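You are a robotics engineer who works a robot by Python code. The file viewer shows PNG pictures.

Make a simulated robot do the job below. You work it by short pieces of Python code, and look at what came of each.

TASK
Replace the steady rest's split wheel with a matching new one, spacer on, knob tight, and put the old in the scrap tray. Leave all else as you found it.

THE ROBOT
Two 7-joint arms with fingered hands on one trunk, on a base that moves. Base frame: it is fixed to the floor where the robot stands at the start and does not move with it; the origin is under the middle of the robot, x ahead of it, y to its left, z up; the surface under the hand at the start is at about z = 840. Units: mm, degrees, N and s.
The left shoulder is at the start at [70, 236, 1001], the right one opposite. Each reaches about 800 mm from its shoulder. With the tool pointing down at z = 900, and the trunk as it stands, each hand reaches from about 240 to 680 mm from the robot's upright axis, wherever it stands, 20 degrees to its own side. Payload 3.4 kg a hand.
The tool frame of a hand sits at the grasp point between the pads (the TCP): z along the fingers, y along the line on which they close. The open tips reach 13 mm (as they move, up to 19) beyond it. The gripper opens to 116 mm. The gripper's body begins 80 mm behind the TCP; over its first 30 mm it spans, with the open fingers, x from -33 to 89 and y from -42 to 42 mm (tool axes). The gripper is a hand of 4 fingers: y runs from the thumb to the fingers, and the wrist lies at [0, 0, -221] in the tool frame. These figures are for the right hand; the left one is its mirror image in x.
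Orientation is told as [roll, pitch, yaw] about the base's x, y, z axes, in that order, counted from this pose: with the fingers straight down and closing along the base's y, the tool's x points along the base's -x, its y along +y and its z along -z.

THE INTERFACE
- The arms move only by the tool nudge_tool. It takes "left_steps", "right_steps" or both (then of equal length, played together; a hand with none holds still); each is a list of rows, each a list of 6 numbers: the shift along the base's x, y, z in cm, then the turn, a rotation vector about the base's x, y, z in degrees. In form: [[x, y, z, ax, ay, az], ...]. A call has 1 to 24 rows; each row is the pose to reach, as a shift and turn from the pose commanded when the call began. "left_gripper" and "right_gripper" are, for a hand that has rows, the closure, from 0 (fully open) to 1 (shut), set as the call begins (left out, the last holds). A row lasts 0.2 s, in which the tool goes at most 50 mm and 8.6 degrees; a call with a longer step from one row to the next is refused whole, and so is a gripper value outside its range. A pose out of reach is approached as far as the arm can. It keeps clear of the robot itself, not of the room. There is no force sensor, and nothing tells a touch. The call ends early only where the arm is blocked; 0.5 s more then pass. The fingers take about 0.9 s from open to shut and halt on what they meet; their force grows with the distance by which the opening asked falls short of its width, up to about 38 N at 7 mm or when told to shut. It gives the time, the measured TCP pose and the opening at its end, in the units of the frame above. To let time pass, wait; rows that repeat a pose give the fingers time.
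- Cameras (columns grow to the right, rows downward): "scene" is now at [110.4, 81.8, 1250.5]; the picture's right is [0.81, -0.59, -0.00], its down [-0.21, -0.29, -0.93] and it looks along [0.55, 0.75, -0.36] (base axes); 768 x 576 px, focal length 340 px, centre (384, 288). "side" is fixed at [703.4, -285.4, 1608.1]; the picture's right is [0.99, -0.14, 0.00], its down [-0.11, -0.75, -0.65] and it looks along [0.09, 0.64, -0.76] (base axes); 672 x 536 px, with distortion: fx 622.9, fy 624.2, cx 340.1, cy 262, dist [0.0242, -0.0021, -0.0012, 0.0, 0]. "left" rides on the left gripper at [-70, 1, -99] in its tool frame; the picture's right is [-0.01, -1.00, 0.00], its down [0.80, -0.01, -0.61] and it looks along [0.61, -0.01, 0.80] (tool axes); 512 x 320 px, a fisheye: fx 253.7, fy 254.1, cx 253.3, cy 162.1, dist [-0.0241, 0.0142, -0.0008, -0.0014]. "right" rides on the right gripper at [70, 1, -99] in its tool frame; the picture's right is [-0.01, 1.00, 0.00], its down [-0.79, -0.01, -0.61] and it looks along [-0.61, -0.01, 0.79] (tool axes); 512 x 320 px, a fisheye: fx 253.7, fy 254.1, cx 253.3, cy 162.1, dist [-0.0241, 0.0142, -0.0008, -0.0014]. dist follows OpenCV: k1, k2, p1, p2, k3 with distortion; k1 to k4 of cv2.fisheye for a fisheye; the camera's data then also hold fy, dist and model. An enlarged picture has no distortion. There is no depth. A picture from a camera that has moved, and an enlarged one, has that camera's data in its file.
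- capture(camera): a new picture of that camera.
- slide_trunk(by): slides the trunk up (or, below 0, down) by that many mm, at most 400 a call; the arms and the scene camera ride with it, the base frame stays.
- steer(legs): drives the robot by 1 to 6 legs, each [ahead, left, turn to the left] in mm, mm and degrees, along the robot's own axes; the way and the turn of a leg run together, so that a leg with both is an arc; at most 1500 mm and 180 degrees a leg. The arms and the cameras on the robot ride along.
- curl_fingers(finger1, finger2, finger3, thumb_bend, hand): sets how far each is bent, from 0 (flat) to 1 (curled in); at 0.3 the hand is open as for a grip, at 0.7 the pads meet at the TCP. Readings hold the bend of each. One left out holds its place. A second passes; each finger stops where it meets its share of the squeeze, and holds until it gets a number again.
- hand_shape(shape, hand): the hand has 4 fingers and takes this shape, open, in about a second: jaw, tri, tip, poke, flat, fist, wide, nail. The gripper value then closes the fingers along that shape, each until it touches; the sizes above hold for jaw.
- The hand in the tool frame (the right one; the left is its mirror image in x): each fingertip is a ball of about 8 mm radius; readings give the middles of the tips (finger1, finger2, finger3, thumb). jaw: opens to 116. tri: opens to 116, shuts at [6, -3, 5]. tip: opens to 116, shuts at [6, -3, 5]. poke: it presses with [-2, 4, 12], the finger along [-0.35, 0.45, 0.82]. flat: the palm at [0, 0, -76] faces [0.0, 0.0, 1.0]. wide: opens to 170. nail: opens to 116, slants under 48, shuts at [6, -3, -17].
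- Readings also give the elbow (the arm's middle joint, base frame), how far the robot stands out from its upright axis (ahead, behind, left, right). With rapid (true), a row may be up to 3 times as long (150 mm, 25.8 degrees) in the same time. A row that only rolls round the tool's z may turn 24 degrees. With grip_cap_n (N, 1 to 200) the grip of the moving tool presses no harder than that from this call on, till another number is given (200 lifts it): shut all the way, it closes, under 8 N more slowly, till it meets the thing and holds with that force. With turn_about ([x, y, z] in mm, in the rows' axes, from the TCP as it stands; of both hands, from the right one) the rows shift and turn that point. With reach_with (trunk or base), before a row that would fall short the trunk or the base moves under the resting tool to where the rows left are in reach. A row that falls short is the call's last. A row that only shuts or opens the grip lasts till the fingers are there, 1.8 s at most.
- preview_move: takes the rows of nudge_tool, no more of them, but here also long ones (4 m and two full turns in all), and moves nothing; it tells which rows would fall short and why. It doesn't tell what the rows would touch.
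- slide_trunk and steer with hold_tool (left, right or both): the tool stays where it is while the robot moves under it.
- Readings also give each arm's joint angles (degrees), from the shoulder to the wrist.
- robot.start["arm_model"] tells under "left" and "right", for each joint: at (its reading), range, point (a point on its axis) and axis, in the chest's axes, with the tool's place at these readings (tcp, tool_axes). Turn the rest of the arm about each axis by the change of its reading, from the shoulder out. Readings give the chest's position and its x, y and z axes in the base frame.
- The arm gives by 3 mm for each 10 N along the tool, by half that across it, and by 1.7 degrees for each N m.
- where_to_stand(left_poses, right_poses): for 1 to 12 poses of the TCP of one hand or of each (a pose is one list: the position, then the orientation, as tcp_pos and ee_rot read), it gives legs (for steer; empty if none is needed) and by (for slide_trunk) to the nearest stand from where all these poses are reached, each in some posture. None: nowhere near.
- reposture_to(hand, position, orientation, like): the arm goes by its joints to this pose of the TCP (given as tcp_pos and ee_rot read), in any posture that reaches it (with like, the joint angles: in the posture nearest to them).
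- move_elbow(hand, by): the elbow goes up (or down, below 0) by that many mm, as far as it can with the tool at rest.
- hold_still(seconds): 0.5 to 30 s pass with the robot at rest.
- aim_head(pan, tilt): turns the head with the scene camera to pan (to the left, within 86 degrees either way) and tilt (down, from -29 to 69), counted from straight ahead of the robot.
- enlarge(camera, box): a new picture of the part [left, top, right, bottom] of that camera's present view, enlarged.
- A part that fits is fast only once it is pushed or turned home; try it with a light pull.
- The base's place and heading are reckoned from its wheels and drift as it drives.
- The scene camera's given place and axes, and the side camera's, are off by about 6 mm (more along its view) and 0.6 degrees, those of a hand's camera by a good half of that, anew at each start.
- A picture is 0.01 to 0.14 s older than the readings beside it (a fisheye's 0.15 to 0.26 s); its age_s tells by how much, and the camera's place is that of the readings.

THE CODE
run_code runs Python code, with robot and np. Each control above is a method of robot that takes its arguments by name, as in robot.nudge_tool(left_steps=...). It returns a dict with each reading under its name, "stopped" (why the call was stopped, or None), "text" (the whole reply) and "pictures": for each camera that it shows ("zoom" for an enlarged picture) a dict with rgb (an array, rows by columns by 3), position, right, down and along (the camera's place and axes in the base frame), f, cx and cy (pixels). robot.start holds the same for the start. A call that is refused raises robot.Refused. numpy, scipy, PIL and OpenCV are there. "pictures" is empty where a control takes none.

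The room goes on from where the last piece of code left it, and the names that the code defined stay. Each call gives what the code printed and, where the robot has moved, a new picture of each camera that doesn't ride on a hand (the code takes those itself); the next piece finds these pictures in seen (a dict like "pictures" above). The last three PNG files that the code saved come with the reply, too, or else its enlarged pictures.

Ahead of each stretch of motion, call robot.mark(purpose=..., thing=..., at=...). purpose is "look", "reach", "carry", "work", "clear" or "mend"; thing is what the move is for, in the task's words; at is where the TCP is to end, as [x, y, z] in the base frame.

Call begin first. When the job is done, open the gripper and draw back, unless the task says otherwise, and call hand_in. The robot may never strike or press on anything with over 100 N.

Request:
begin()

```text
The code runs in /workdir/runs/start0.
clock: 0.0
left_tcp_pos: [308.1, 467.1, 1023.4]
left_ee_rot: [-0.1, 0.0, 0.0]
left_grip_width: 116.0
left_shape: jaw
left_bend: [0.3, 0.3, 0.3, 0.3]
left_fingertips: [[-18.4, 66.2, 5.4], [18.6, 66.6, 4.7], [19.4, -66.2, 5.6], [-19.5, -65.6, 5.0]]
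left_joint angles: [28.9, 128.7, -11.3, 101.4, -51.7, 103.0, -88.0]
left_elbow: [13.1, 453.6, 1163.4]
right_tcp_pos: [476.1, 9.1, 1097.3]
right_ee_rot: [-0.1, 0.1, 0.0]
right_grip_width: 115.8
right_shape: jaw
right_bend: [0.3, 0.3, 0.3, 0.3]
right_fingertips: [[19.0, 66.7, 4.8], [-18.4, 65.1, 5.7], [-18.5, -66.6, 5.1], [19.3, -66.1, 4.0]]
right_joint angles: [132.7, -8.9, -103.7, 32.1, -49.4, 114.9, 135.0]
right_elbow: [270.8, -166.6, 1176.0]
trunk travel left (down, up): [-508.0, 432.0]
robot x, y, heading: [0.7, -0.2, -0.0]
stands out: [527.0, 263.0, 543.0, 295.0]
chest position: [1.2, 1.7, 1001.3]
chest axes: [[1.0, 0.0, -0.0019], [0.0, 1.0, -0.0018], [0.0019, 0.0018, 1.0]]
head pan, tilt: [53.9, 20.9]
at 0 s; pictures: scene, side
```

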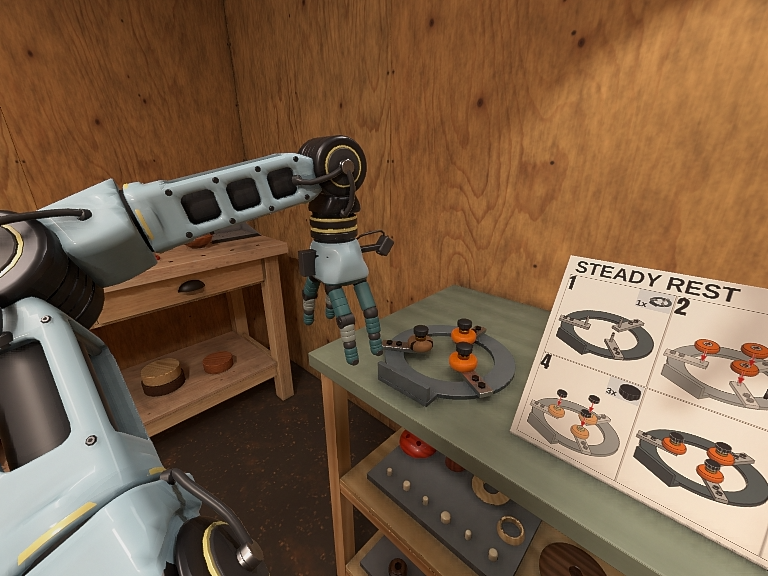

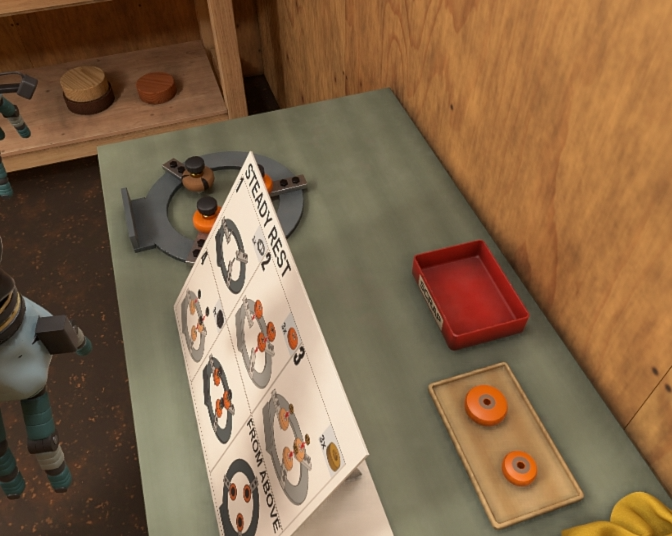

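```python
import json
print({k:v for k,v in robot.start.items() if k not in ('pictures','text')})
for c,p in robot.start['pictures'].items():
    print(c,{k:v for k,v in p.items() if k!='rgb'})
r=robot.enlarge(camera='scene',box=[368,290,528,410])
r=robot.enlarge(camera='scene',box=[500,240,768,540])
r=robot.enlarge(camera='side',box=[110,130,320,280])
```

```text
{'stopped': None, 'clock': 0.0, 'left_tcp_pos': [308.1, 467.1, 1023.4], 'left_ee_rot': [-0.1, 0.0, 0.0], 'left_grip_width': 116.0, 'left_shape': 'jaw', 'left_bend': [0.3, 0.3, 0.3, 0.3], 'left_fingertips': [[-18.4, 66.2, 5.4], [18.6, 66.6, 4.7], [19.4, -66.2, 5.6], [-19.5, -65.6, 5.0]], 'left_joint angles': [28.9, 128.7, -11.3, 101.4, -51.7, 103.0, -88.0], 'left_elbow': [13.1, 453.6, 1163.4], 'right_tcp_pos': [476.1, 9.1, 1097.3], 'right_ee_rot': [-0.1, 0.1, 0.0], 'right_grip_width': 115.8, 'right_shape': 'jaw', 'right_bend': [0.3, 0.3, 0.3, 0.3], 'right_fingertips': [[19.0, 66.7, 4.8], [-18.4, 65.1, 5.7], [-18.5, -66.6, 5.1], [19.3, -66.1, 4.0]], 'right_joint angles': [132.7, -8.9, -103.7, 32.1, -49.4, 114.9, 135.0], 'right_elbow': [270.8, -166.6, 1176.0], 'trunk travel left (down, up)': [-508.0, 432.0], 'robot x, y, heading': [0.7, -0.2, -0.0], 'stands out': [527.0, 263.0, 543.0, 295.0], 'chest position': [1.2, 1.7, 1001.3], 'chest axes': [[1.0, 0.0, -0.0019], [0.0, 1.0, -0.0018], [0.0019, 0.0018, 1.0]], 'head pan, tilt': [53.9, 20.9], 'arm_model': {'left': {'at': [28.88, 128.71, -11.26, 101.38, -51.74, 102.97, -87.98], 'range': [[-66.0, 170.0], [-23.0, 147.0], [-147.0, 147.0], [2.0, 144.0], [-164.0, 164.0], [-115.0, 115.0], [-172.0, 172.0]], 'point': [[68.1, 167.4, 0.5], [68.1, 234.3, 0.6], [43.2, 298.3, 45.6], [11.9, 451.0, 160.4], [103.2, 470.2, 199.8], [304.0, 463.0, 246.7], [304.2, 463.2, 191.7]], 'axis':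 [[0.0, -1.0, -0.0018], [0.8747, -0.0008, 0.4846], [0.3031, -0.7794, -0.5483], [0.2001, 0.6146, -0.763], [-0.9732, 0.0347, -0.2272], [0.035, 0.9994, 0.0026], [-0.0029, -0.0025, 1.0]], 'slides': [False, False, False, False, False, False, False], 'tcp': [304.7, 463.6, 25.3], 'tool_axes': [[-1.0, -0.0002, -0.0029], [-0.0002, 1.0, 0.0025], [0.0029, 0.0025, -1.0]]}, 'right': {'at': [132.74, -8.91, -103.7, 32.08, -49.39, 114.86, 134.97], 'range': [[-66.0, 170.0], [-23.0, 147.0], [-147.0, 147.0], [2.0, 144.0], [-164.0, 164.0], [-115.0, 115.0], [-172.0, 172.0]], 'point': [[68.1, -171.0, -0.1], [68.1, -237.9, -0.2], [127.5, -225.2, 55.0], [267.6, -168.3, 175.8], [339.7, -127.1, 233.8], [471.9, 5.0, 321.3], [472.0, 5.2, 266.3]], 'axis': [[0.0, -1.0, -0.0018], [0.6801, 0.0013, -0.7331], [0.7243, 0.1537, 0.6721], [-0.6876, 0.2327, 0.6878], [0.6407, 0.6402, 0.4239], [-0.7069, 0.7073, 0.0002], [0.0025, 0.0029, -1.0]], 'slides': [False, False, False, False, False, False, False], 'tcp': [472.4, 5.7, 99.9], 'tool_axes': [[-1.0, -0.0002, -0.0025], [-0.0002, 1.0, 0.0029], [0.0025, 0.0029, -1.0]]}}}
scene {'position': array([ 110.4,   81.8, 1250.5]), 'right': array([ 8.079e-01, -5.893e-01, -5.000e-04]), 'down': array([-0.2117, -0.2894, -0.9335]), 'along': array([ 0.55  ,  0.7543, -0.3586]), 'f': 339.5, 'cx': 384.0, 'cy': 288.0, 'age_s': 0.023}
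right {'position': array([ 405.8,    9.4, 1197.7]), 'right': array([ 9.e-03,  1.e+00, -4.e-04]), 'down': array([ 0.7944, -0.0068,  0.6074]), 'along': array([ 0.6073, -0.0058, -0.7944]), 'f': 253.7, 'cx': 253.3, 'cy': 162.1, 'fy': 254.1, 'dist': array([-0.0241,  0.0142, -0.0008, -0.0014]), 'model': 'fisheye', 'age_s': 0.168}
left {'position': array([ 378.3,  467.6, 1121.9]), 'right': array([ 0.0079, -1.    ,  0.    ]), 'down': array([-0.7941, -0.0063,  0.6077]), 'along': array([-0.6077, -0.0048, -0.7941]), 'f': 253.7, 'cx': 253.3, 'cy': 162.1, 'fy': 254.1, 'dist': array([-0.0241,  0.0142, -0.0008, -0.0014]), 'model': 'fisheye', 'age_s': 0.201}
side {'position': array([ 703.4, -285.4, 1608.1]), 'right': array([ 0.9902, -0.1395,  0.    ]), 'down': array([-0.1058, -0.7515, -0.6512]), 'along': array([ 0.0908,  0.6449, -0.7589]), 'f': 622.9, 'cx': 340.1, 'cy': 262.0, 'fy': 624.2, 'dist': array([ 0.0242, -0.0021, -0.0012,  0.    ,  0.    ]), 'model': 'radial', 'age_s': 0.041}
at 0 s; pictures: 002_zoom.png, 003_zoom.png, 004_zoom.png
```

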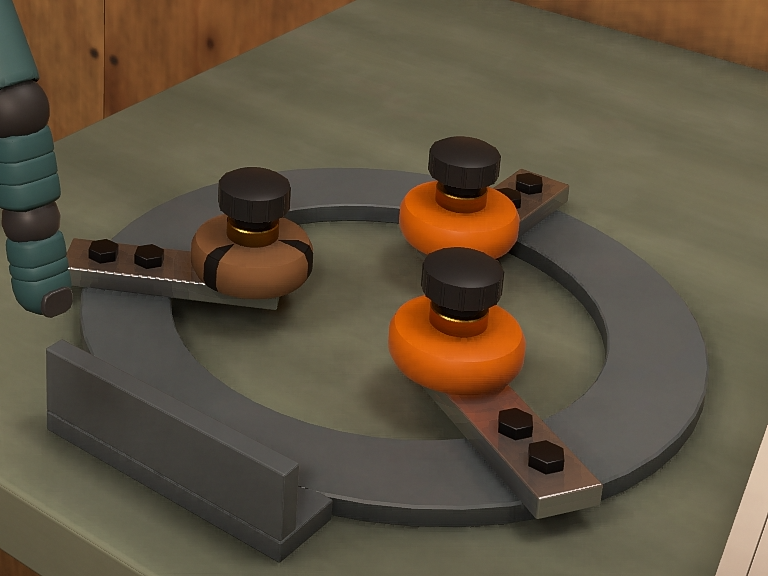

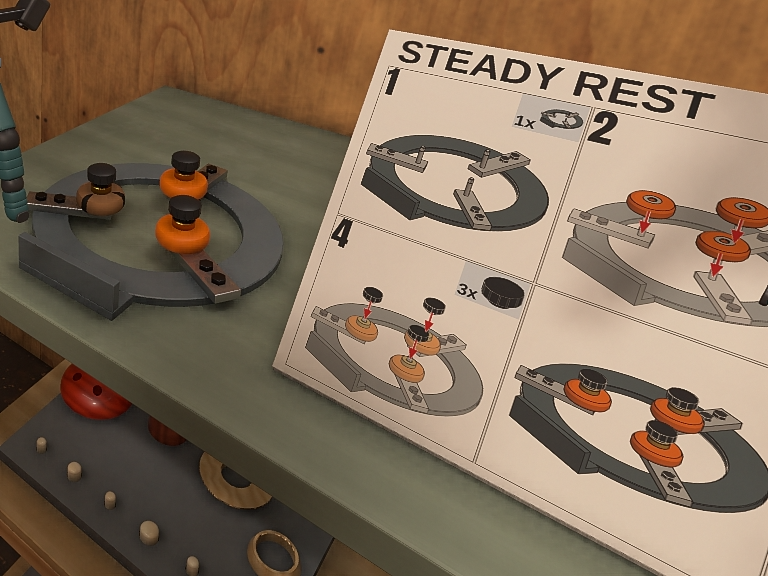

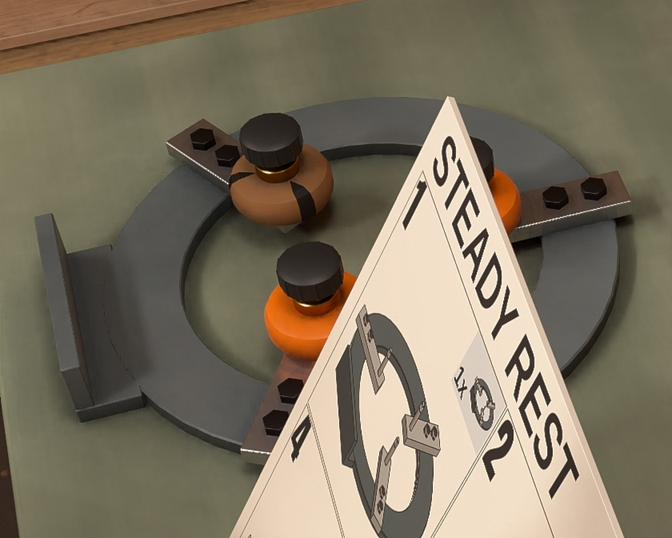

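```python
from PIL import Image
S0=robot.start['pictures']
r=robot.enlarge(camera='side',box=[400,220,640,540-5])
r=robot.enlarge(camera='side',box=[170,270,400,535])
im=Image.new('RGB',(1024,320))
im.paste(Image.fromarray(S0['left']['rgb']),(0,0)); im.paste(Image.fromarray(S0['right']['rgb']),(512,0)); im.save('h.png')
```

```text
at 0 s; pictures: h.png
```

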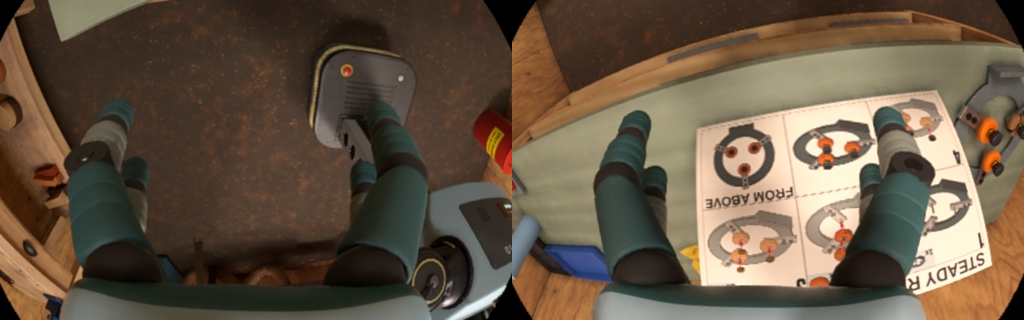

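```python
r=robot.enlarge(camera='side',box=[400,220,640,535])
r=robot.enlarge(camera='side',box=[440,370,560,500])
r=robot.enlarge(camera='side',box=[170,270,400,535])
```

```text
at 0 s; pictures: 007_zoom.png, 008_zoom.png, 009_zoom.png
```

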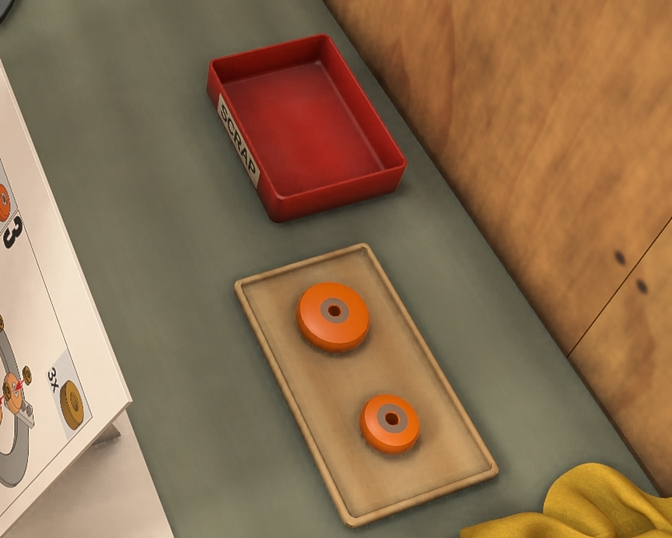

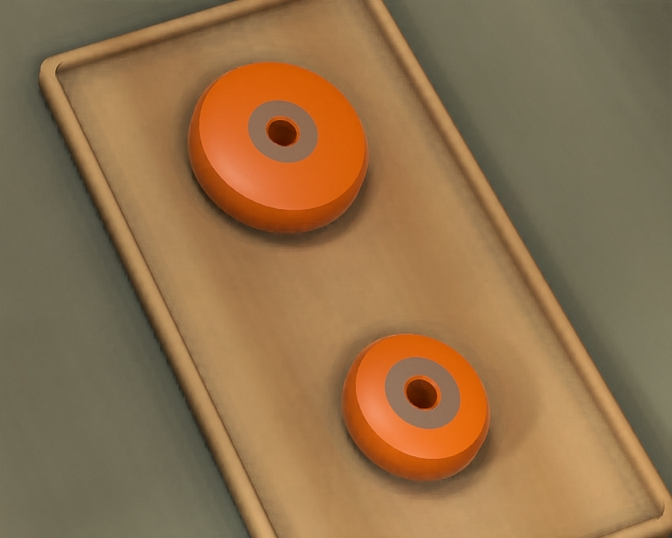

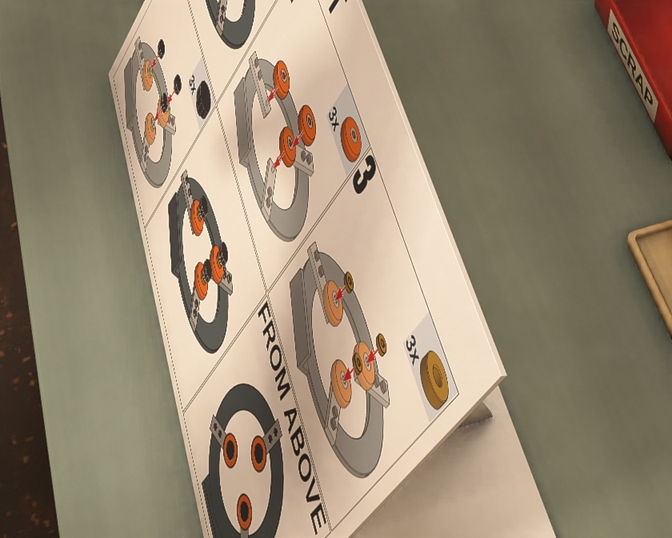

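```python
import cv2
from scipy.spatial.transform import Rotation as Rot
np.set_printoptions(precision=1,suppress=True)
def ray(p,u,v):
    m=p.get('model')
    K=np.array([[p['f'],0,p['cx']],[0,p.get('fy',p['f']),p['cy']],[0,0,1]])
    pt=np.array([[[u,v]]],float)
    if m=='fisheye': x,y=cv2.fisheye.undistortPoints(pt,K,np.array(p['dist'],float)).ravel()
    elif m=='radial': x,y=cv2.undistortPoints(pt,K,np.array(p['dist'],float)).ravel()
    else: x,y=(u-p['cx'])/p['f'],(v-p['cy'])/p.get('fy',p['f'])
    d=x*np.array(p['right'])+y*np.array(p['down'])+np.array(p['along'])
    return np.array(p['position'],float),d/np.linalg.norm(d)
def hit(p,u,v,z):
    o,d=ray(p,u,v); return o+d*(z-o[2])/d[2]
def tri(*rs):
    A=np.zeros((3,3));b=np.zeros(3)
    for o,d in rs:
        M=np.eye(3)-np.outer(d,d);A+=M;b+=M@o
    x=np.linalg.solve(A,b)
    return x,[float(np.linalg.norm(np.cross(x-o,d))) for o,d in rs]
def proj(p,X):
    X=np.atleast_2d(np.array(X,float))-p['position']
    c=np.stack([X@p['right'],X@p['down'],X@p['along']],1)
    m=p.get('model')
    K=np.array([[p['f'],0,p['cx']],[0,p.get('fy',p['f']),p['cy']],[0,0,1]])
    if m=='fisheye': return cv2.fisheye.projectPoints(c[None],np.zeros(3),np.zeros(3),K,np.array(p['dist'],float))[0][0]
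    if m=='radial': return cv2.projectPoints(c,np.zeros(3),np.zeros(3),K,np.array(p['dist'],float))[0][:,0]
    return np.stack([p['cx']+p['f']*c[:,0]/c[:,2],p['cy']+p.get('fy',p['f'])*c[:,1]/c[:,2]],1)
def zoom(cam,box):
    return robot.enlarge(camera=cam,box=[int(b) for b in box])['pictures']['zoom']
zs=zoom('scene',[368,290,528,410]); zd=zoom('side',[110,130,320,280]); zw=zoom('side',[440,370,560,500])
for z in (zs,zd,zw): print({k:v for k,v in z.items() if k!='rgb'})
for n,a,b in [('knobtop old',(255,182),(271,129)),('knobtop near',(462,263),(310,262)),('bolt1',(103,246),(203,134)),('bolt2',(149,251),(228,152)),('foot a',(48,347),(36,217)),('foot b',(283,474),(63,372)),('bolt far',(529,180),(594,185))]:
    print(n,tri(ray(zs,*a),ray(zd,*b)))
print('corner',tri(ray(S0['scene'],309,353),ray(S0['side'],98,148)))
print('corner2',tri(ray(S0['scene'],455,285),ray(S0['side'],391,88)))
print('board top',tri(ray(S0['scene'],571,255),ray(S0['side'],250,151)))
print('board bot',tri(ray(S0['scene'],511,431),ray(S0['side'],174,304)))
```

```text
{'position': array([ 110.4,   81.8, 1250.5]), 'right': array([ 0.8, -0.6, -0. ]), 'down': array([-0.2, -0.3, -0.9]), 'along': array([ 0.6,  0.8, -0.4]), 'f': 1629.7, 'cx': 76.8, 'cy': -9.6, 'age_s': 0.023}
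{'position': array([ 703.4, -285.4, 1608.1]), 'right': array([ 1. , -0.1,  0. ]), 'down': array([-0.1, -0.8, -0.7]), 'along': array([ 0.1,  0.6, -0.8]), 'f': 2000.5, 'cx': 736.5, 'cy': 451.0, 'age_s': 0.041}
{'position': array([ 703.4, -285.4, 1608.1]), 'right': array([ 1. , -0.1,  0. ]), 'down': array([-0.1, -0.8, -0.7]), 'along': array([ 0.1,  0.6, -0.8]), 'f': 2589.8, 'cx': -326.7, 'cy': -447.3, 'age_s': 0.041}
knobtop old (array([571.1, 575.7, 900.1]), [1.9205083315449945, 1.920508331545298])
knobtop near (array([591.6, 469.2, 900.4]), [1.4215266330770366, 1.4215266330769039])
bolt1 (array([524.6, 629.8, 856.9]), [1.6895046427101168, 1.6895046427101919])
bolt2 (array([539. , 612.3, 857.1]), [1.3754613374324458, 1.375461337432503])
foot a (array([440.9, 556.4, 871.2]), [1.2259933311395514, 1.2259933311397133])
foot b (array([463.8, 438.8, 870.3]), [1.331987037841691, 1.3319870378416274])
bolt far (array([741.7, 552.6, 858.6]), [2.300402180386794, 2.3004021803870027])
corner (array([370.6, 732.9, 827.8]), [0.6415968876573934, 0.6415968876571498])
corner2 (array([972.6, 841.1, 832.8]), [2.030313438555912, 2.0303134385559156])
board top (array([ 677.4,  338.8, 1102.4]), [2.125665081183162, 2.1256650811834406])
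board bot (array([531.1, 312.6, 839.8]), [5.1585849079115285, 5.158584907911695])
at 0 s; pictures: 010_zoom.png, 011_zoom.png, 012_zoom.png
```

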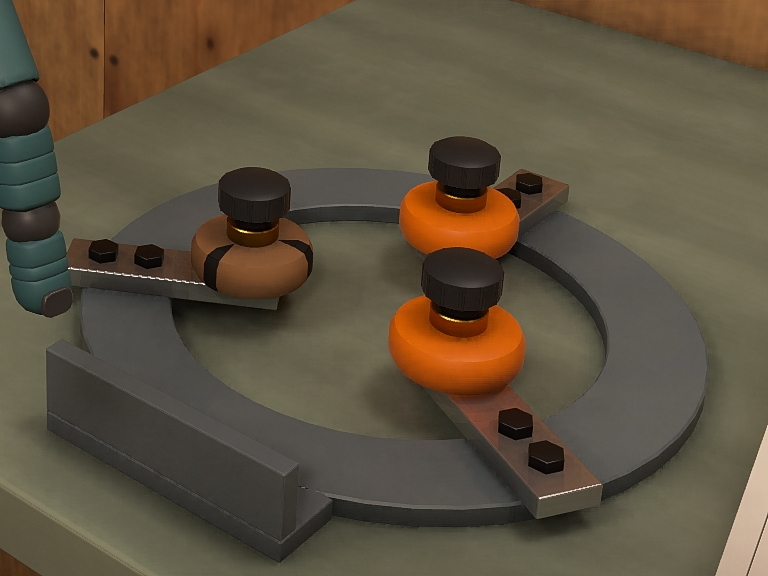

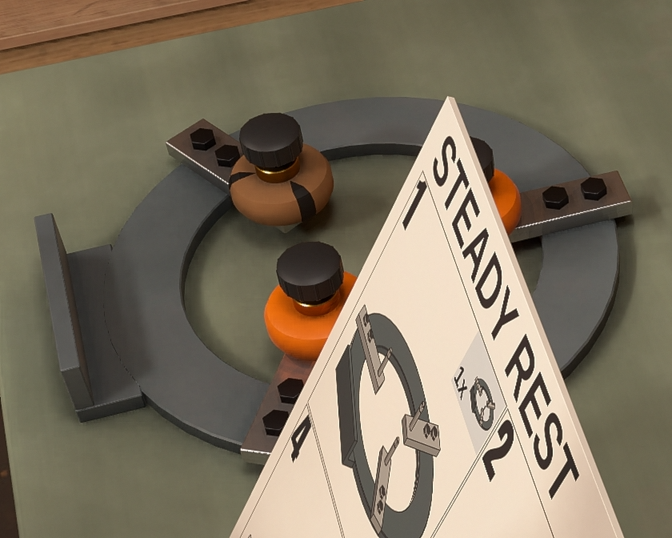

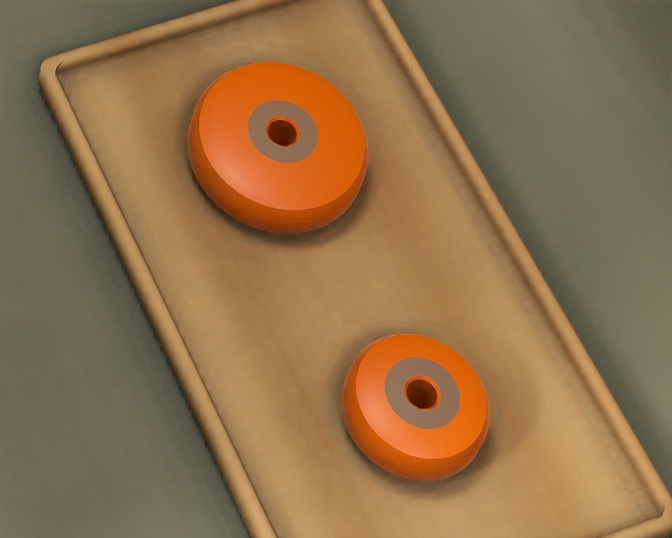

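```python
def width(p,a,b,X):
    o,d1=ray(p,*a);_,d2=ray(p,*b)
    return np.arccos(d1@d2)*np.linalg.norm(np.array(X)-o)
print('old',width(zs,(191,256),(314,256),(571,576,868)), width(zd,(229,187),(334,185),(571,576,868)))
print('near',width(zs,(388,341),(526,346),(591.6,469,868)))
print('knob',width(zs,(218,190),(291,190),(571,576,895)),width(zd,(240,140),(302,138),(571,576,895)))
print('spacer',width(zs,(227,232),(280,232),(571,576,880)))
A=hit(zw,278,148,846);B=hit(zw,416,407,846)
print(A,width(zw,(188,148),(369,148),A),B,width(zw,(343,407),(490,407),B))
sd=S0['side']
for n,(u,v),z in [('scrap',(413,255),865),('scrap',(483,240),865),('scrap',(528,316),865),('scrap',(452,335),865),('tray',(430,384),840),('tray',(506,363),840),('tray',(583,497),840),('tray',(497,527),840),('boardtop2',(368,456),1102),('edge',(98,148),832),('edge',(147,535),832),('back',(391,88),832),('back',(660,490),832),('stand',(360,474),836),('stand',(388,535),836)]:
    print(n,hit(sd,u,v,z))
z1=zoom('scene',[400,315,445,360]); z2=zoom('side',[172,148,226,202]); z3=zoom('scene',[438,335,488,385])
```

```text
old 57.15487801333172 56.64176742673863
near 57.06215316894669
knob 33.54161557200479 32.80168332181458
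spacer 24.50147077769764
[953.1  83.3 846. ] 57.1381398714403 [969.4  -6.  846. ] 42.852815554899756
scrap [908.9 344.4 865. ]
scrap [1027.9  360.1  865. ]
scrap [1049.5  205.   865. ]
scrap [931.4 188.  865. ]
tray [888.  128.9 840. ]
tray [1002.9  146.9  840. ]
tray [1036.6  -48.5  840. ]
tray [922.  -68.4 840. ]
boardtop2 [ 757.2  -71.9 1102. ]
edge [372.7 726.5 832. ]
edge [509.4 -16.7 832. ]
back [973.2 845.8 832. ]
back [1137.6  -50.5  832. ]
stand [771.6  18.5 836. ]
stand [792.6 -58.4 836. ]
at 0 s; pictures: 013_zoom.png, 014_zoom.png, 015_zoom.png
```

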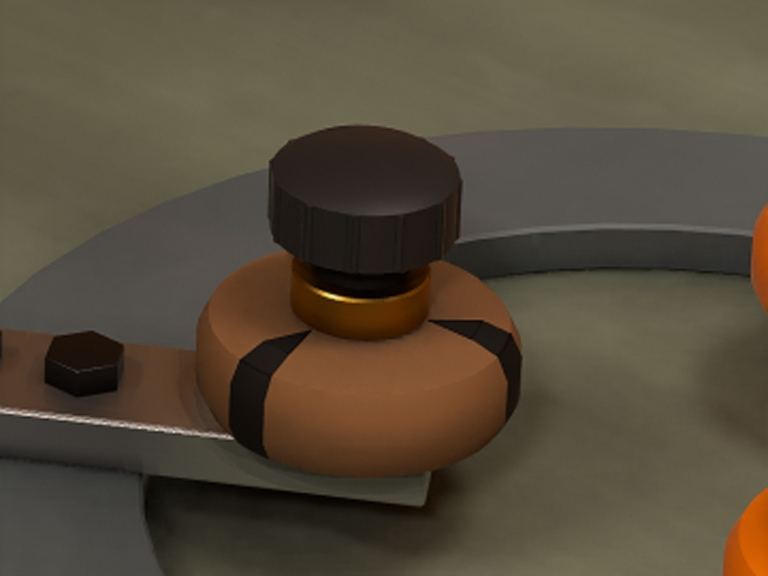

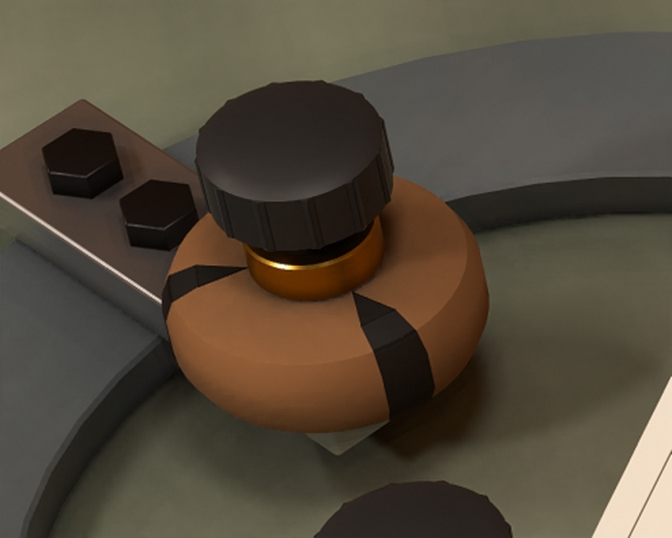

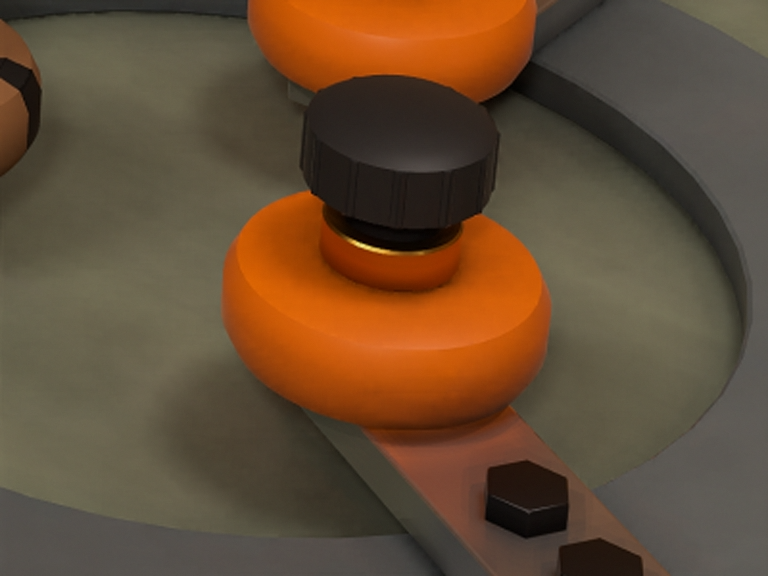

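```python
for c in ('left','right'):
    Image.fromarray(S0[c]['rgb']).resize((1536,960),Image.LANCZOS).save(f'{c}0.png')
```

```text
at 0 s; pictures: left0.png, right0.png
```

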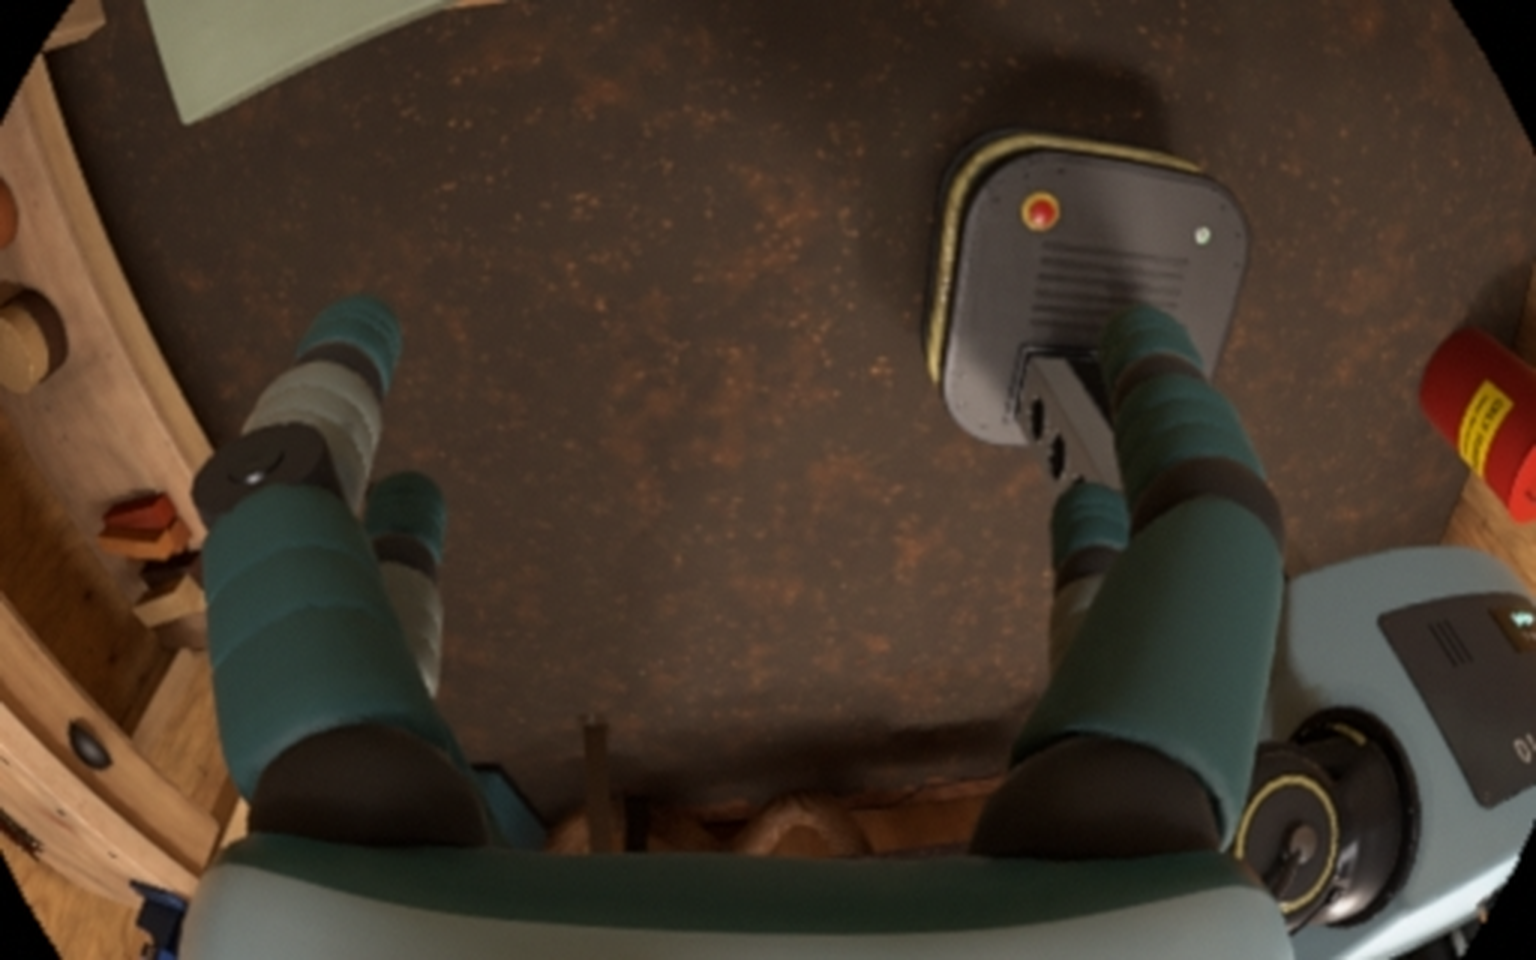

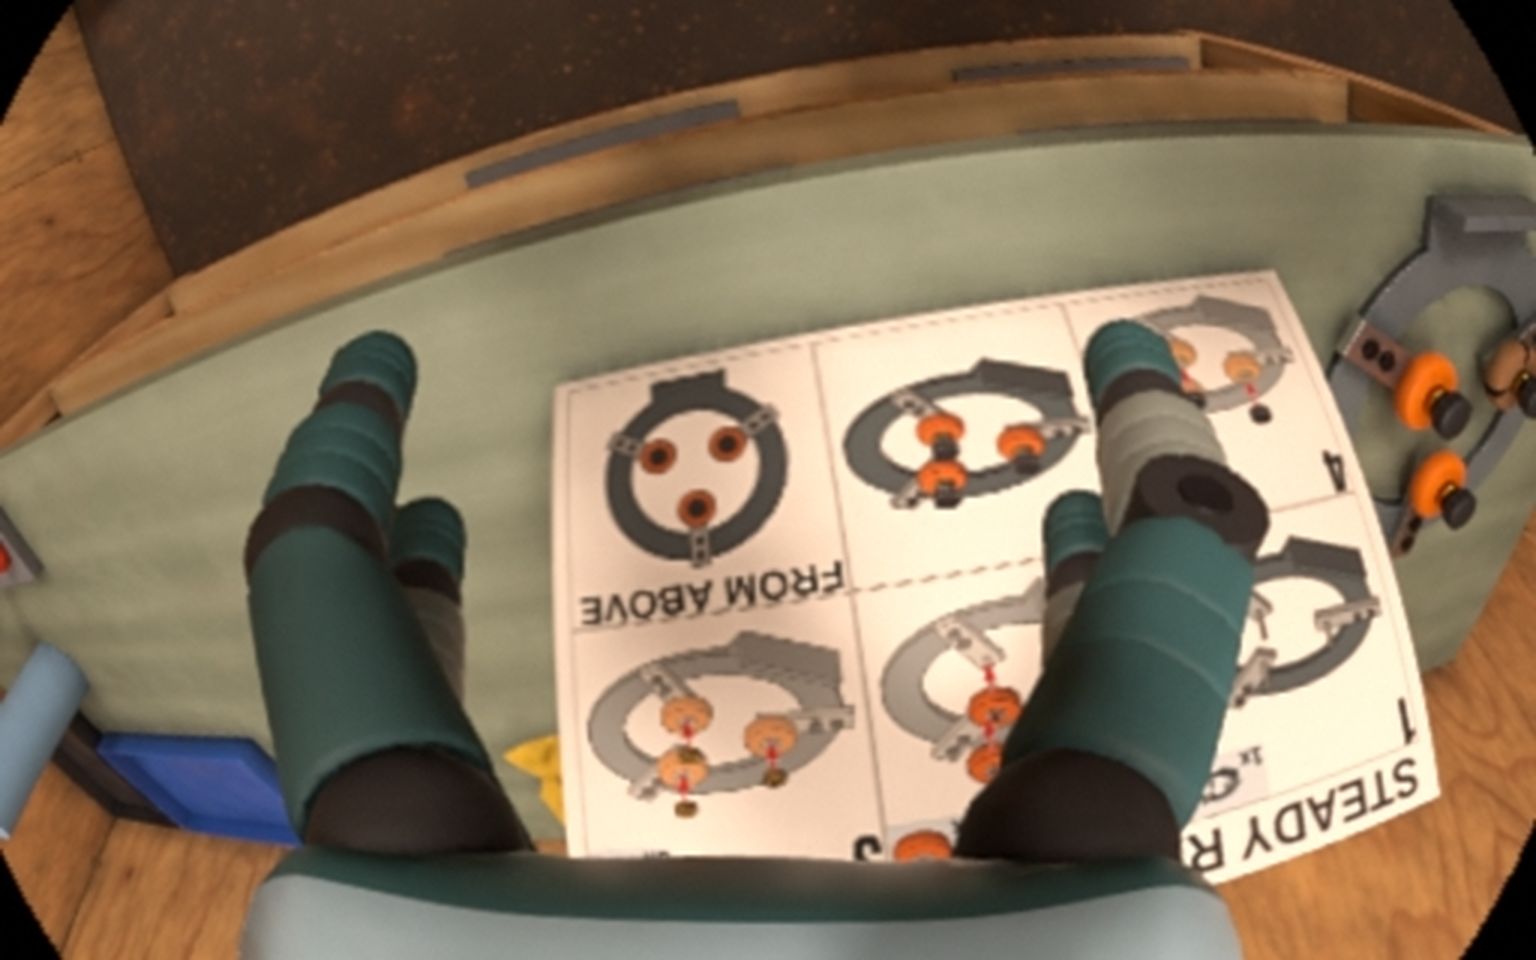

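```python
L0,R0=S0['left'],S0['right']
for n,u,v,z in [('base fl',965,160,100),('base front',1100,137,100),('base left',922,300,100),('base left2',930,370,100),('top fr',1235,195,250),('top r',1245,260,250),('top bl',965,432,250),('top f',1100,155,250),('top l',948,340,250),('ext',1450,370,0),('wall',1450,540,0),('wall2',1530,270,0),('back1',640,805,0),('back2',990,780,0),('wb leg',50,60,0),('bench corner',187,123,832),('shelf',205,440,170),('shelf2',60,100,170)]:
    print(n,hit(L0,u/3,v/3,z))
for n,u,v,z in [('board bl',1275,271,836),('board br',555,384,836),('board tl',1438,797,1102),('edge',1300,135,832),('edge',800,185,832),('edge',10,452,832),('wall',175,280,0),('wall',80,0,0),('blue',105,738,850),('blue',250,740,850),('cloth',505,757,840),('legL',1198,40,0)]:
    print(n,hit(R0,u/3,v/3,z))
print(tri(ray(R0,1275/3,271/3),ray(S0['scene'],511,431)))
print(tri(ray(R0,1438/3,797/3),ray(S0['scene'],571,255),ray(sd,250,151)))
print(tri(ray(L0,187/3,123/3),ray(S0['scene'],309,353),ray(sd,98,148)))
print(hit(sd,245,117,800), hit(sd,0,170,170),hit(sd,230,135,170))
print(hit(S0['scene'],292,398,0),hit(S0['scene'],150,432,170),hit(S0['scene'],275,372,170))
print(robot.where_to_stand(right_poses=[[953,83,850,0,0,0]]))
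```

```text
base fl [160.1 185.1 100. ]
base front [218.1 -12.3 100. ]
base left [-57.3 225.7 100. ]
base left2 [-174.9  199.5  100. ]
top fr [ 198.  -159.1  250. ]
top r [ 108.6 -203.4  250. ]
top bl [-190.7  174.9  250. ]
top f [218.7  54.4 250. ]
top l [-48.3 220.1 250. ]
ext [ -129.3 -1133.3     0. ]
wall [ -660.6 -1546.5     0. ]
wall2 [  164.6 -1320.5     0. ]
back1 [-1706.3   817.2     0. ]
back2 [-1583.   -238.6     0. ]
wb leg [ 525.  1814.5    0. ]
bench corner [359.1 724.2 832. ]
shelf [-250.5 1490.5  170. ]
shelf2 [ 428.1 1602.6  170. ]
board bl [526.1 310.5 836. ]
board br [ 609.4 -107.2  836. ]
board tl [ 669.4  332.8 1102. ]
edge [442.6 309.2 832. ]
edge [501.6  27.9 832. ]
edge [ 640.5 -670.4  832. ]
wall [  776.9 -1199.3     0. ]
wall [  134.1 -1297.1     0. ]
blue [1086.1 -870.7  850. ]
blue [1006.5 -539.3  850. ]
cloth [ 990.6 -230.8  840. ]
legL [401.2 732.6   0. ]
(array([523.9, 305. , 842.9]), [0.1330899802102803, 0.13308998021040128])
(array([ 676.8,  339.7, 1101.2]), [2.0154149523063807, 2.3898934271784515, 2.52297763172583])
(array([366.4, 727.7, 830.5]), [7.577955527566112, 2.3713661789488993, 5.644019553495887])
[656.2 831.3 800. ] [-228.6 1512.7  170. ] [ 560.3 1600.7  170. ]
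[ 607.  1633.7    0. ] [ -28.  1568.5  170. ] [ 547.1 1680.2  170. ]
{'stopped': None, 'text': 'legs: [[225.0, 75.0, 0.0], [0.0, 0.0, 60.0]]\nby: 0.0', 'legs': [[225.0, 75.0, 0.0], [0.0, 0.0, 60.0]], 'by': 0.0, 'pictures': {}}
at 0 s; pictures: scene, side
```

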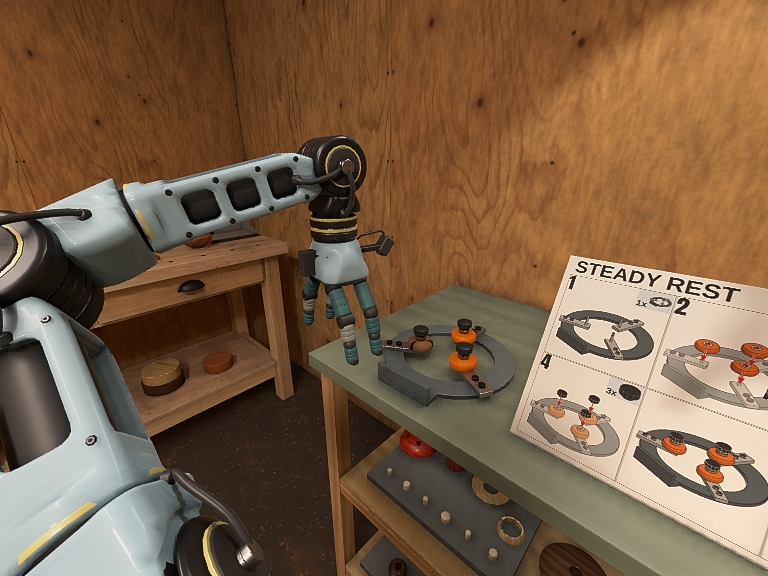

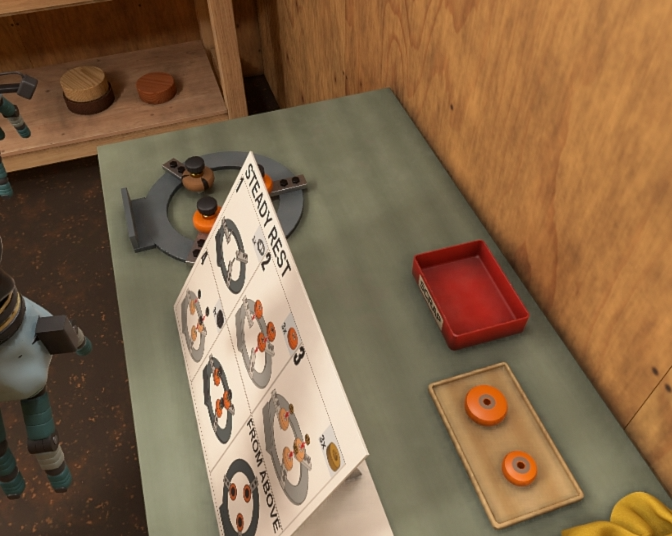

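```python
from scipy.optimize import least_squares
AM=robot.start['arm_model']
def fk(q,side='right'):
    m=AM[side]; Rm=np.eye(3); t=np.zeros(3); pts=[]
    for i in range(7):
        p=np.array(m['point'][i]); a=np.array(m['axis'][i]); a=a/np.linalg.norm(a)
        pts.append(Rm@p+t)
        Ri=Rot.from_rotvec(a*np.radians(q[i]-m['at'][i])).as_matrix()
        t=t+Rm@(p-Ri@p); Rm=Rm@Ri
    return Rm@np.array(m['tcp'])+t, Rm@np.array(m['tool_axes']).T, np.array(pts)
R00=np.diag([-1.,1,-1])
def toolR(rpy): return Rot.from_euler('xyz',rpy,degrees=True).as_matrix()@R00
def Rz(a): return Rot.from_euler('z',a,degrees=True).as_matrix()
# bench frame: s along the edge (to the right), d depth
C0=np.array([369.,728.]); e1=np.array([501.6,27.9])-C0; ES=np.array([0.182,-0.9833]); ED=np.array([0.9833,0.182])
def sdf(X): X=np.array(X)[...,:2]-C0; return np.stack([X@ES,X@ED],-1)
def xy(s,d): return C0+s*ES+d*ED
for n,X in dict(old=(571,576),new=(953,83),scrap=(980,275),btl=(677,339),btr=(757,-72),bbl=(526,310),bbr=(609,-107),org=(0,0),e=(501.6,27.9),e2=(640,-670),e3=(442.6,309)).items(): print(n,sdf(X))
rng=np.array(AM['right']['range'])
def ik(P,Rt,base,h,q0,elb=None,w=0.02):
    Rb=Rz(base[2]); o=np.array([base[0],base[1],1001+h])
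    Pl=Rb.T@(np.array(P)-o); Rl=Rb.T@Rt
    def f(q):
        p,Rm,pts=fk(q)
        e=np.r_[p-Pl,200*Rot.from_matrix(Rm@Rl.T).as_rotvec()]
        return np.r_[e, (w*(q-q0) if elb is None else [0.02*(pts[3][2]-elb)])]
    s=least_squares(f,np.clip(q0,rng[:,0]+3.1,rng[:,1]-3.1),bounds=(rng[:,0]+3,rng[:,1]-3))
    p,Rm,pts=fk(s.x)
    return s.x,np.linalg.norm(s.fun[:6]),(Rb@pts.T).T+o
q0=np.array(AM['right']['at'])
for hd,dd in [(70,-295),(85,-280),(100,-265)]:
  for s in (600,660,720):
    base=np.r_[xy(s,dd),hd]
    sh=base[:2]+(Rz(hd)@[68,-238,0])[:2]
    print(hd,s,'shoulder',sdf(sh),[round(float(np.linalg.norm(sh-np.array(X)))) for X in ((571,576),(953,83),(965,265))])
```

```text
old [186.2 171. ]
new [740.5 456.9]
scrap [556.6 518.4]
btl [438.6 232.1]
btr [857.3 235.9]
bbl [439.6  78.3]
bbr [864.7  84. ]
org [ 648.7 -495.3]
e [712.5   3. ]
e2 [1424.   12.]
e3 [425.4  -3.9]
70 600 shoulder [662.1 -55.4] [527, 518, 566]
70 660 shoulder [722.1 -55.4] [582, 513, 579]
70 720 shoulder [782.1 -55.4] [637, 514, 598]
85 600 shoulder [598.  -32.5] [459, 510, 535]
85 660 shoulder [658.  -32.5] [514, 496, 543]
85 720 shoulder [718.  -32.5] [569, 490, 556]
100 600 shoulder [534.  -26.4] [400, 526, 529]
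100 660 shoulder [594.  -26.4] [453, 505, 529]
100 720 shoulder [654.  -26.4] [508, 491, 536]
at 0 s; pictures: none, as the robot has not moved
```

```python
BT=np.array([[677,339,1102.],[757,-72,1102.]]); BB=np.array([[526,310,836.],[609,-107,836.]])
bp=np.array([ (BT[0]*(1-a)+BT[1]*a)*(1-b)+(BB[0]*(1-a)+BB[1]*a)*b for a in np.linspace(0,1,43) for b in np.linspace(0,1,16)])
def segd(a,b):
    t=np.clip((bp-a)@(b-a)/((b-a)@(b-a)),0,1); return np.linalg.norm(bp-(a+t[:,None]*(b-a)),axis=1).min()
def clr(pts,P): return [round(segd(pts[1],pts[3])),round(segd(pts[3],pts[5])),round(segd(pts[5],np.array(P,float)))]
qs=np.array([90,60,-60,60,-30,90,0.])
for hd,s,dd in [(100,650,-262),(90,630,-272)]:
  for h in (150,200,250):
    base=np.r_[xy(s,dd),hd]
    print('---',hd,s,h,base)
    for n,P in dict(old=(571,576,862),oldup=(571,576,960),new=(953,83,843),newup=(953,83,930),scrap=(965,262,848)).items():
        best=None
        for el in (150,):
            for qq in (qs,np.array([120,40,-100,50,-40,100,0.]),np.array([30,110,-10,50,-50,100,0.])):
                q,e,pts=ik(P,toolR([0,0,hd]),base,h,qq,elb=el)
                if best is None or e<best[1]-0.3 or (e<best[1]+0.3 and pts[3][2]>best[2][3][2]): best=(q,e,pts)
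        q,e,pts=best
        print(n,q,'err %.1f'%e,'elbow',pts[3],clr(pts,P))
```

```text
--- 100 650 150 [229.7  41.2 100. ]
old [ 121.9   65.3 -144.    90.4  -76.3   66.2  106. ] err 0.0 elbow [ 668.8  311.7 1199.5] [98, 83, 253]
oldup [-29.9 133.4   5.6  91.6 -49.3  63.3  95.7] err 0.0 elbow [ 625.7  301.  1301. ] [194, 182, 253]
new [  31.8  120.9 -126.    67.2   -0.    48.5  -17.6] err 0.0 elbow [ 708.6  115.5 1243.8] [137, 105, 225]
newup [  21.6  130.6 -117.6   70.2   -0.    56.9  -17.6] err 0.0 elbow [ 685.4  118.6 1293.1] [179, 151, 222]
scrap [ -5.9 112.4 -83.8  58.7  -0.   53.4   2.4] err 0.1 elbow [ 710.2  206.1 1227.2] [118, 111, 270]
--- 100 650 200 [229.7  41.2 100. ]
old [ 113.5   62.4 -144.    87.1  -75.7   58.5  105.5] err 0.0 elbow [ 659.1  327.2 1235.9] [135, 115, 253]
oldup [ 129.5   66.7 -144.    91.8  -75.4   73.4  105.9] err 0.0 elbow [ 673.9  300.5 1261.5] [157, 146, 253]
new [  42.9  114.9 -135.8   62.5   -0.    45.3  -17.6] err 0.1 elbow [ 718.9  114.1 1257.3] [152, 117, 225]
newup [  26.5  125.3 -121.5   69.3   -0.    51.7  -17.6] err 0.0 elbow [ 699.2  116.7 1316.9] [202, 166, 222]
scrap [ -9.3 104.5 -80.5  53.6  -0.   50.6   2.4] err 0.1 elbow [ 718.   207.9 1239.9] [134, 123, 270]
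--- 100 650 250 [229.7  41.2 100. ]
old [ 104.6   58.2 -144.    82.   -73.4   50.9  104.2] err 0.0 elbow [ 644.7  345.1 1268.4] [170, 145, 253]
oldup [ 121.6   65.2 -144.    90.3  -76.3   65.9  106. ] err 0.0 elbow [ 668.5  312.2 1299. ] [196, 174, 253]
new [  78.9  121.4 -144.    55.1  -37.    47.6   -1.2] err 0.2 elbow [ 713.3   63.5 1252.1] [151, 108, 225]
newup [  34.2  119.4 -128.    66.2   -0.    47.6  -17.6] err 0.0 elbow [ 711.6  115.1 1334.9] [223, 177, 222]
scrap [-26.9  95.3 -63.1  44.9  -0.   49.6   2.4] err 0.2 elbow [ 720.7  208.5 1244. ] [142, 127, 270]
--- 90 630 150 [216.2  59.   90. ]
old [ 117.    47.4 -144.    83.6  -65.4   61.   111. ] err 0.0 elbow [ 644.1  313.5 1220. ] [124, 106, 253]
oldup [-41.8 144.   16.8  84.9 -43.5  63.  101.7] err 0.0 elbow [ 608.5  298.1 1300.9] [202, 186, 253]
new [   9.8  117.2 -101.1   69.    -0.    47.6   -5. ] err 0.0 elbow [ 710.4  104.5 1247.8] [140, 107, 225]
newup [  6.3 128.5 -98.1  72.   -0.   56.1  -5. ] err 0.0 elbow [ 686.1  106.6 1296.9] [183, 152, 222]
scrap [-33.2 115.8 -54.1  57.1  -0.   54.3  14.8] err 0.1 elbow [ 710.5  194.8 1223.4] [116, 108, 270]
--- 90 630 200 [216.2  59.   90. ]
old [ 109.5   45.3 -144.    80.3  -65.7   55.1  110.6] err 0.0 elbow [ 636.5  327.5 1247.4] [151, 129, 253]
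oldup [-48.1 144.   16.6  85.1 -45.   56.6 102.5] err 0.0 elbow [ 608.6  313.3 1331.5] [229, 205, 253]
new [  14.4  109.5 -105.3   64.4   -0.    44.3   -5. ] err 0.1 elbow [ 721.3  103.5 1261.5] [156, 119, 225]
newup [  7.9 122.3 -99.5  71.   -0.   50.8  -5. ] err 0.0 elbow [ 700.5  105.3 1320.8] [205, 167, 222]
scrap [-47.1 109.9 -41.3  51.8   0.   51.5  14.8] err 0.1 elbow [ 717.8  196.8 1235.7] [131, 119, 270]
--- 90 630 250 [216.2  59.   90. ]
old [ 101.5   42.  -144.    74.9  -64.4   49.5  109.1] err 0.0 elbow [ 624.7  341.8 1271.1] [177, 151, 253]
oldup [ 116.7   47.3 -144.    83.5  -65.5   60.8  111. ] err 0.0 elbow [ 643.9  314.  1319.2] [219, 191, 253]
new [  26.9  101.  -117.4   57.2   -0.    42.5   -5. ] err 0.1 elbow [ 727.4  103.  1268.7] [166, 125, 225]
newup [  10.7  115.3 -101.9   68.1   -0.    46.6   -5. ] err 0.0 elbow [ 713.6  104.2 1339. ] [226, 178, 222]
scrap [  86.5   87.7 -144.    42.5  -41.1   55.    28.6] err 0.1 elbow [ 726.7  153.4 1225.6] [124, 112, 270]
at 0 s; pictures: none, as the robot has not moved
```

```python
def show(r,side='right'):
    print('t',r.get('clock'),'stopped',r.get('stopped'))
    for k in ('tcp_pos','ee_rot','grip_width','joint angles','elbow','fingertips','bend'):
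        print(' ',k,r.get(side+'_'+k))
    print('  base',r.get('robot x, y, heading'),'chest',r.get('chest position'))
tgt=xy(622,-262); th=100.
D=tgt-np.array([0.7,-0.2]); hh=np.radians(th/2)
leg=(Rz(-th/2)[:2,:2]@D)*hh/np.sin(hh)
print(tgt,leg)
robot.mark(purpose='reach',thing='knob of the split wheel',at=[571,576,892])
r=robot.slide_trunk(by=225); show(r)
r=robot.steer(legs=[[float(leg[0]),float(leg[1]),th]]); show(r); print(r['text'])
r=robot.aim_head(pan=-48,tilt=45); show(r)
```

```text
[224.6  68.7] [ 224.1 -144.9]
t 3.4 stopped None
  tcp_pos [476.3, 10.5, 1324.0]
  ee_rot [-0.2, 0.2, 0.0]
  grip_width 115.8
  joint angles [132.8, -9.3, -103.9, 31.3, -49.3, 115.2, 134.7]
  elbow [270.7, -165.3, 1400.5]
  fingertips [[19.0, 66.7, 4.8], [-18.4, 65.1, 5.7], [-18.5, -66.6, 5.1], [19.3, -66.1, 4.0]]
  bend [0.3, 0.3, 0.3, 0.3]
  base [0.7, -0.2, -0.0] chest [1.8, 2.7, 1223.9]
t 7.8 stopped None
  tcp_pos [147.5, 538.6, 1323.7]
  ee_rot [-0.1, 0.1, 98.1]
  grip_width 115.8
  joint angles [132.8, -9.4, -103.9, 31.1, -49.3, 115.3, 134.5]
  elbow [346.3, 356.7, 1401.9]
  fingertips [[19.0, 66.7, 4.8], [-18.4, 65.1, 5.7], [-18.5, -66.6, 5.1], [19.3, -66.1, 4.0]]
  bend [0.3, 0.3, 0.3, 0.3]
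  base [224.4, 69.4, 98.1] chest [221.6, 69.3, 1224.7]
clock: 7.8
left_tcp_pos: [-282.1, 308.8, 1247.8]
left_ee_rot: [-0.1, 0.1, 98.0]
left_grip_width: 116.0
left_shape: jaw
left_bend: [0.3, 0.3, 0.3, 0.3]
left_fingertips: [[-18.4, 66.2, 5.4], [18.6, 66.6, 4.7], [19.4, -66.2, 5.6], [-19.5, -65.6, 5.0]]
left_joint angles: [28.9, 128.7, -11.1, 101.2, -51.7, 103.2, -88.0]
left_elbow: [-226.8, 17.4, 1383.9]
right_tcp_pos: [147.5, 538.6, 1323.7]
right_ee_rot: [-0.1, 0.1, 98.1]
right_grip_width: 115.8
right_shape: jaw
right_bend: [0.3, 0.3, 0.3, 0.3]
right_fingertips: [[19.0, 66.7, 4.8], [-18.4, 65.1, 5.7], [-18.5, -66.6, 5.1], [19.3, -66.1, 4.0]]
right_joint angles: [132.8, -9.4, -103.9, 31.1, -49.3, 115.3, 134.5]
right_elbow: [346.3, 356.7, 1401.9]
trunk travel left (down, up): [-732.0, 208.0]
robot x, y, heading: [224.4, 69.4, 98.1]
stands out: [528.0, 263.0, 543.0, 295.0]
chest position: [221.6, 69.3, 1224.7]
chest axes: [[-0.1406, 0.9901, -0.0019], [-0.9901, -0.1406, -0.0017], [-0.002, 0.0016, 1.0]]
head pan, tilt: [53.9, 20.9]
cut short: leg 1
t 9.9 stopped None
  tcp_pos [147.8, 538.8, 1323.5]
  ee_rot [-0.1, 0.1, 98.0]
  grip_width 115.8
  joint angles [132.8, -9.4, -103.9, 31.0, -49.3, 115.3, 134.5]
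  elbow [346.3, 356.7, 1401.9]
  fingertips [[19.0, 66.7, 4.8], [-18.4, 65.1, 5.7], [-18.5, -66.6, 5.1], [19.3, -66.1, 4.0]]
  bend [0.3, 0.3, 0.3, 0.3]
  base [224.3, 69.3, 98.0] chest [221.6, 69.3, 1224.6]
at 10 s; pictures: scene, side
```

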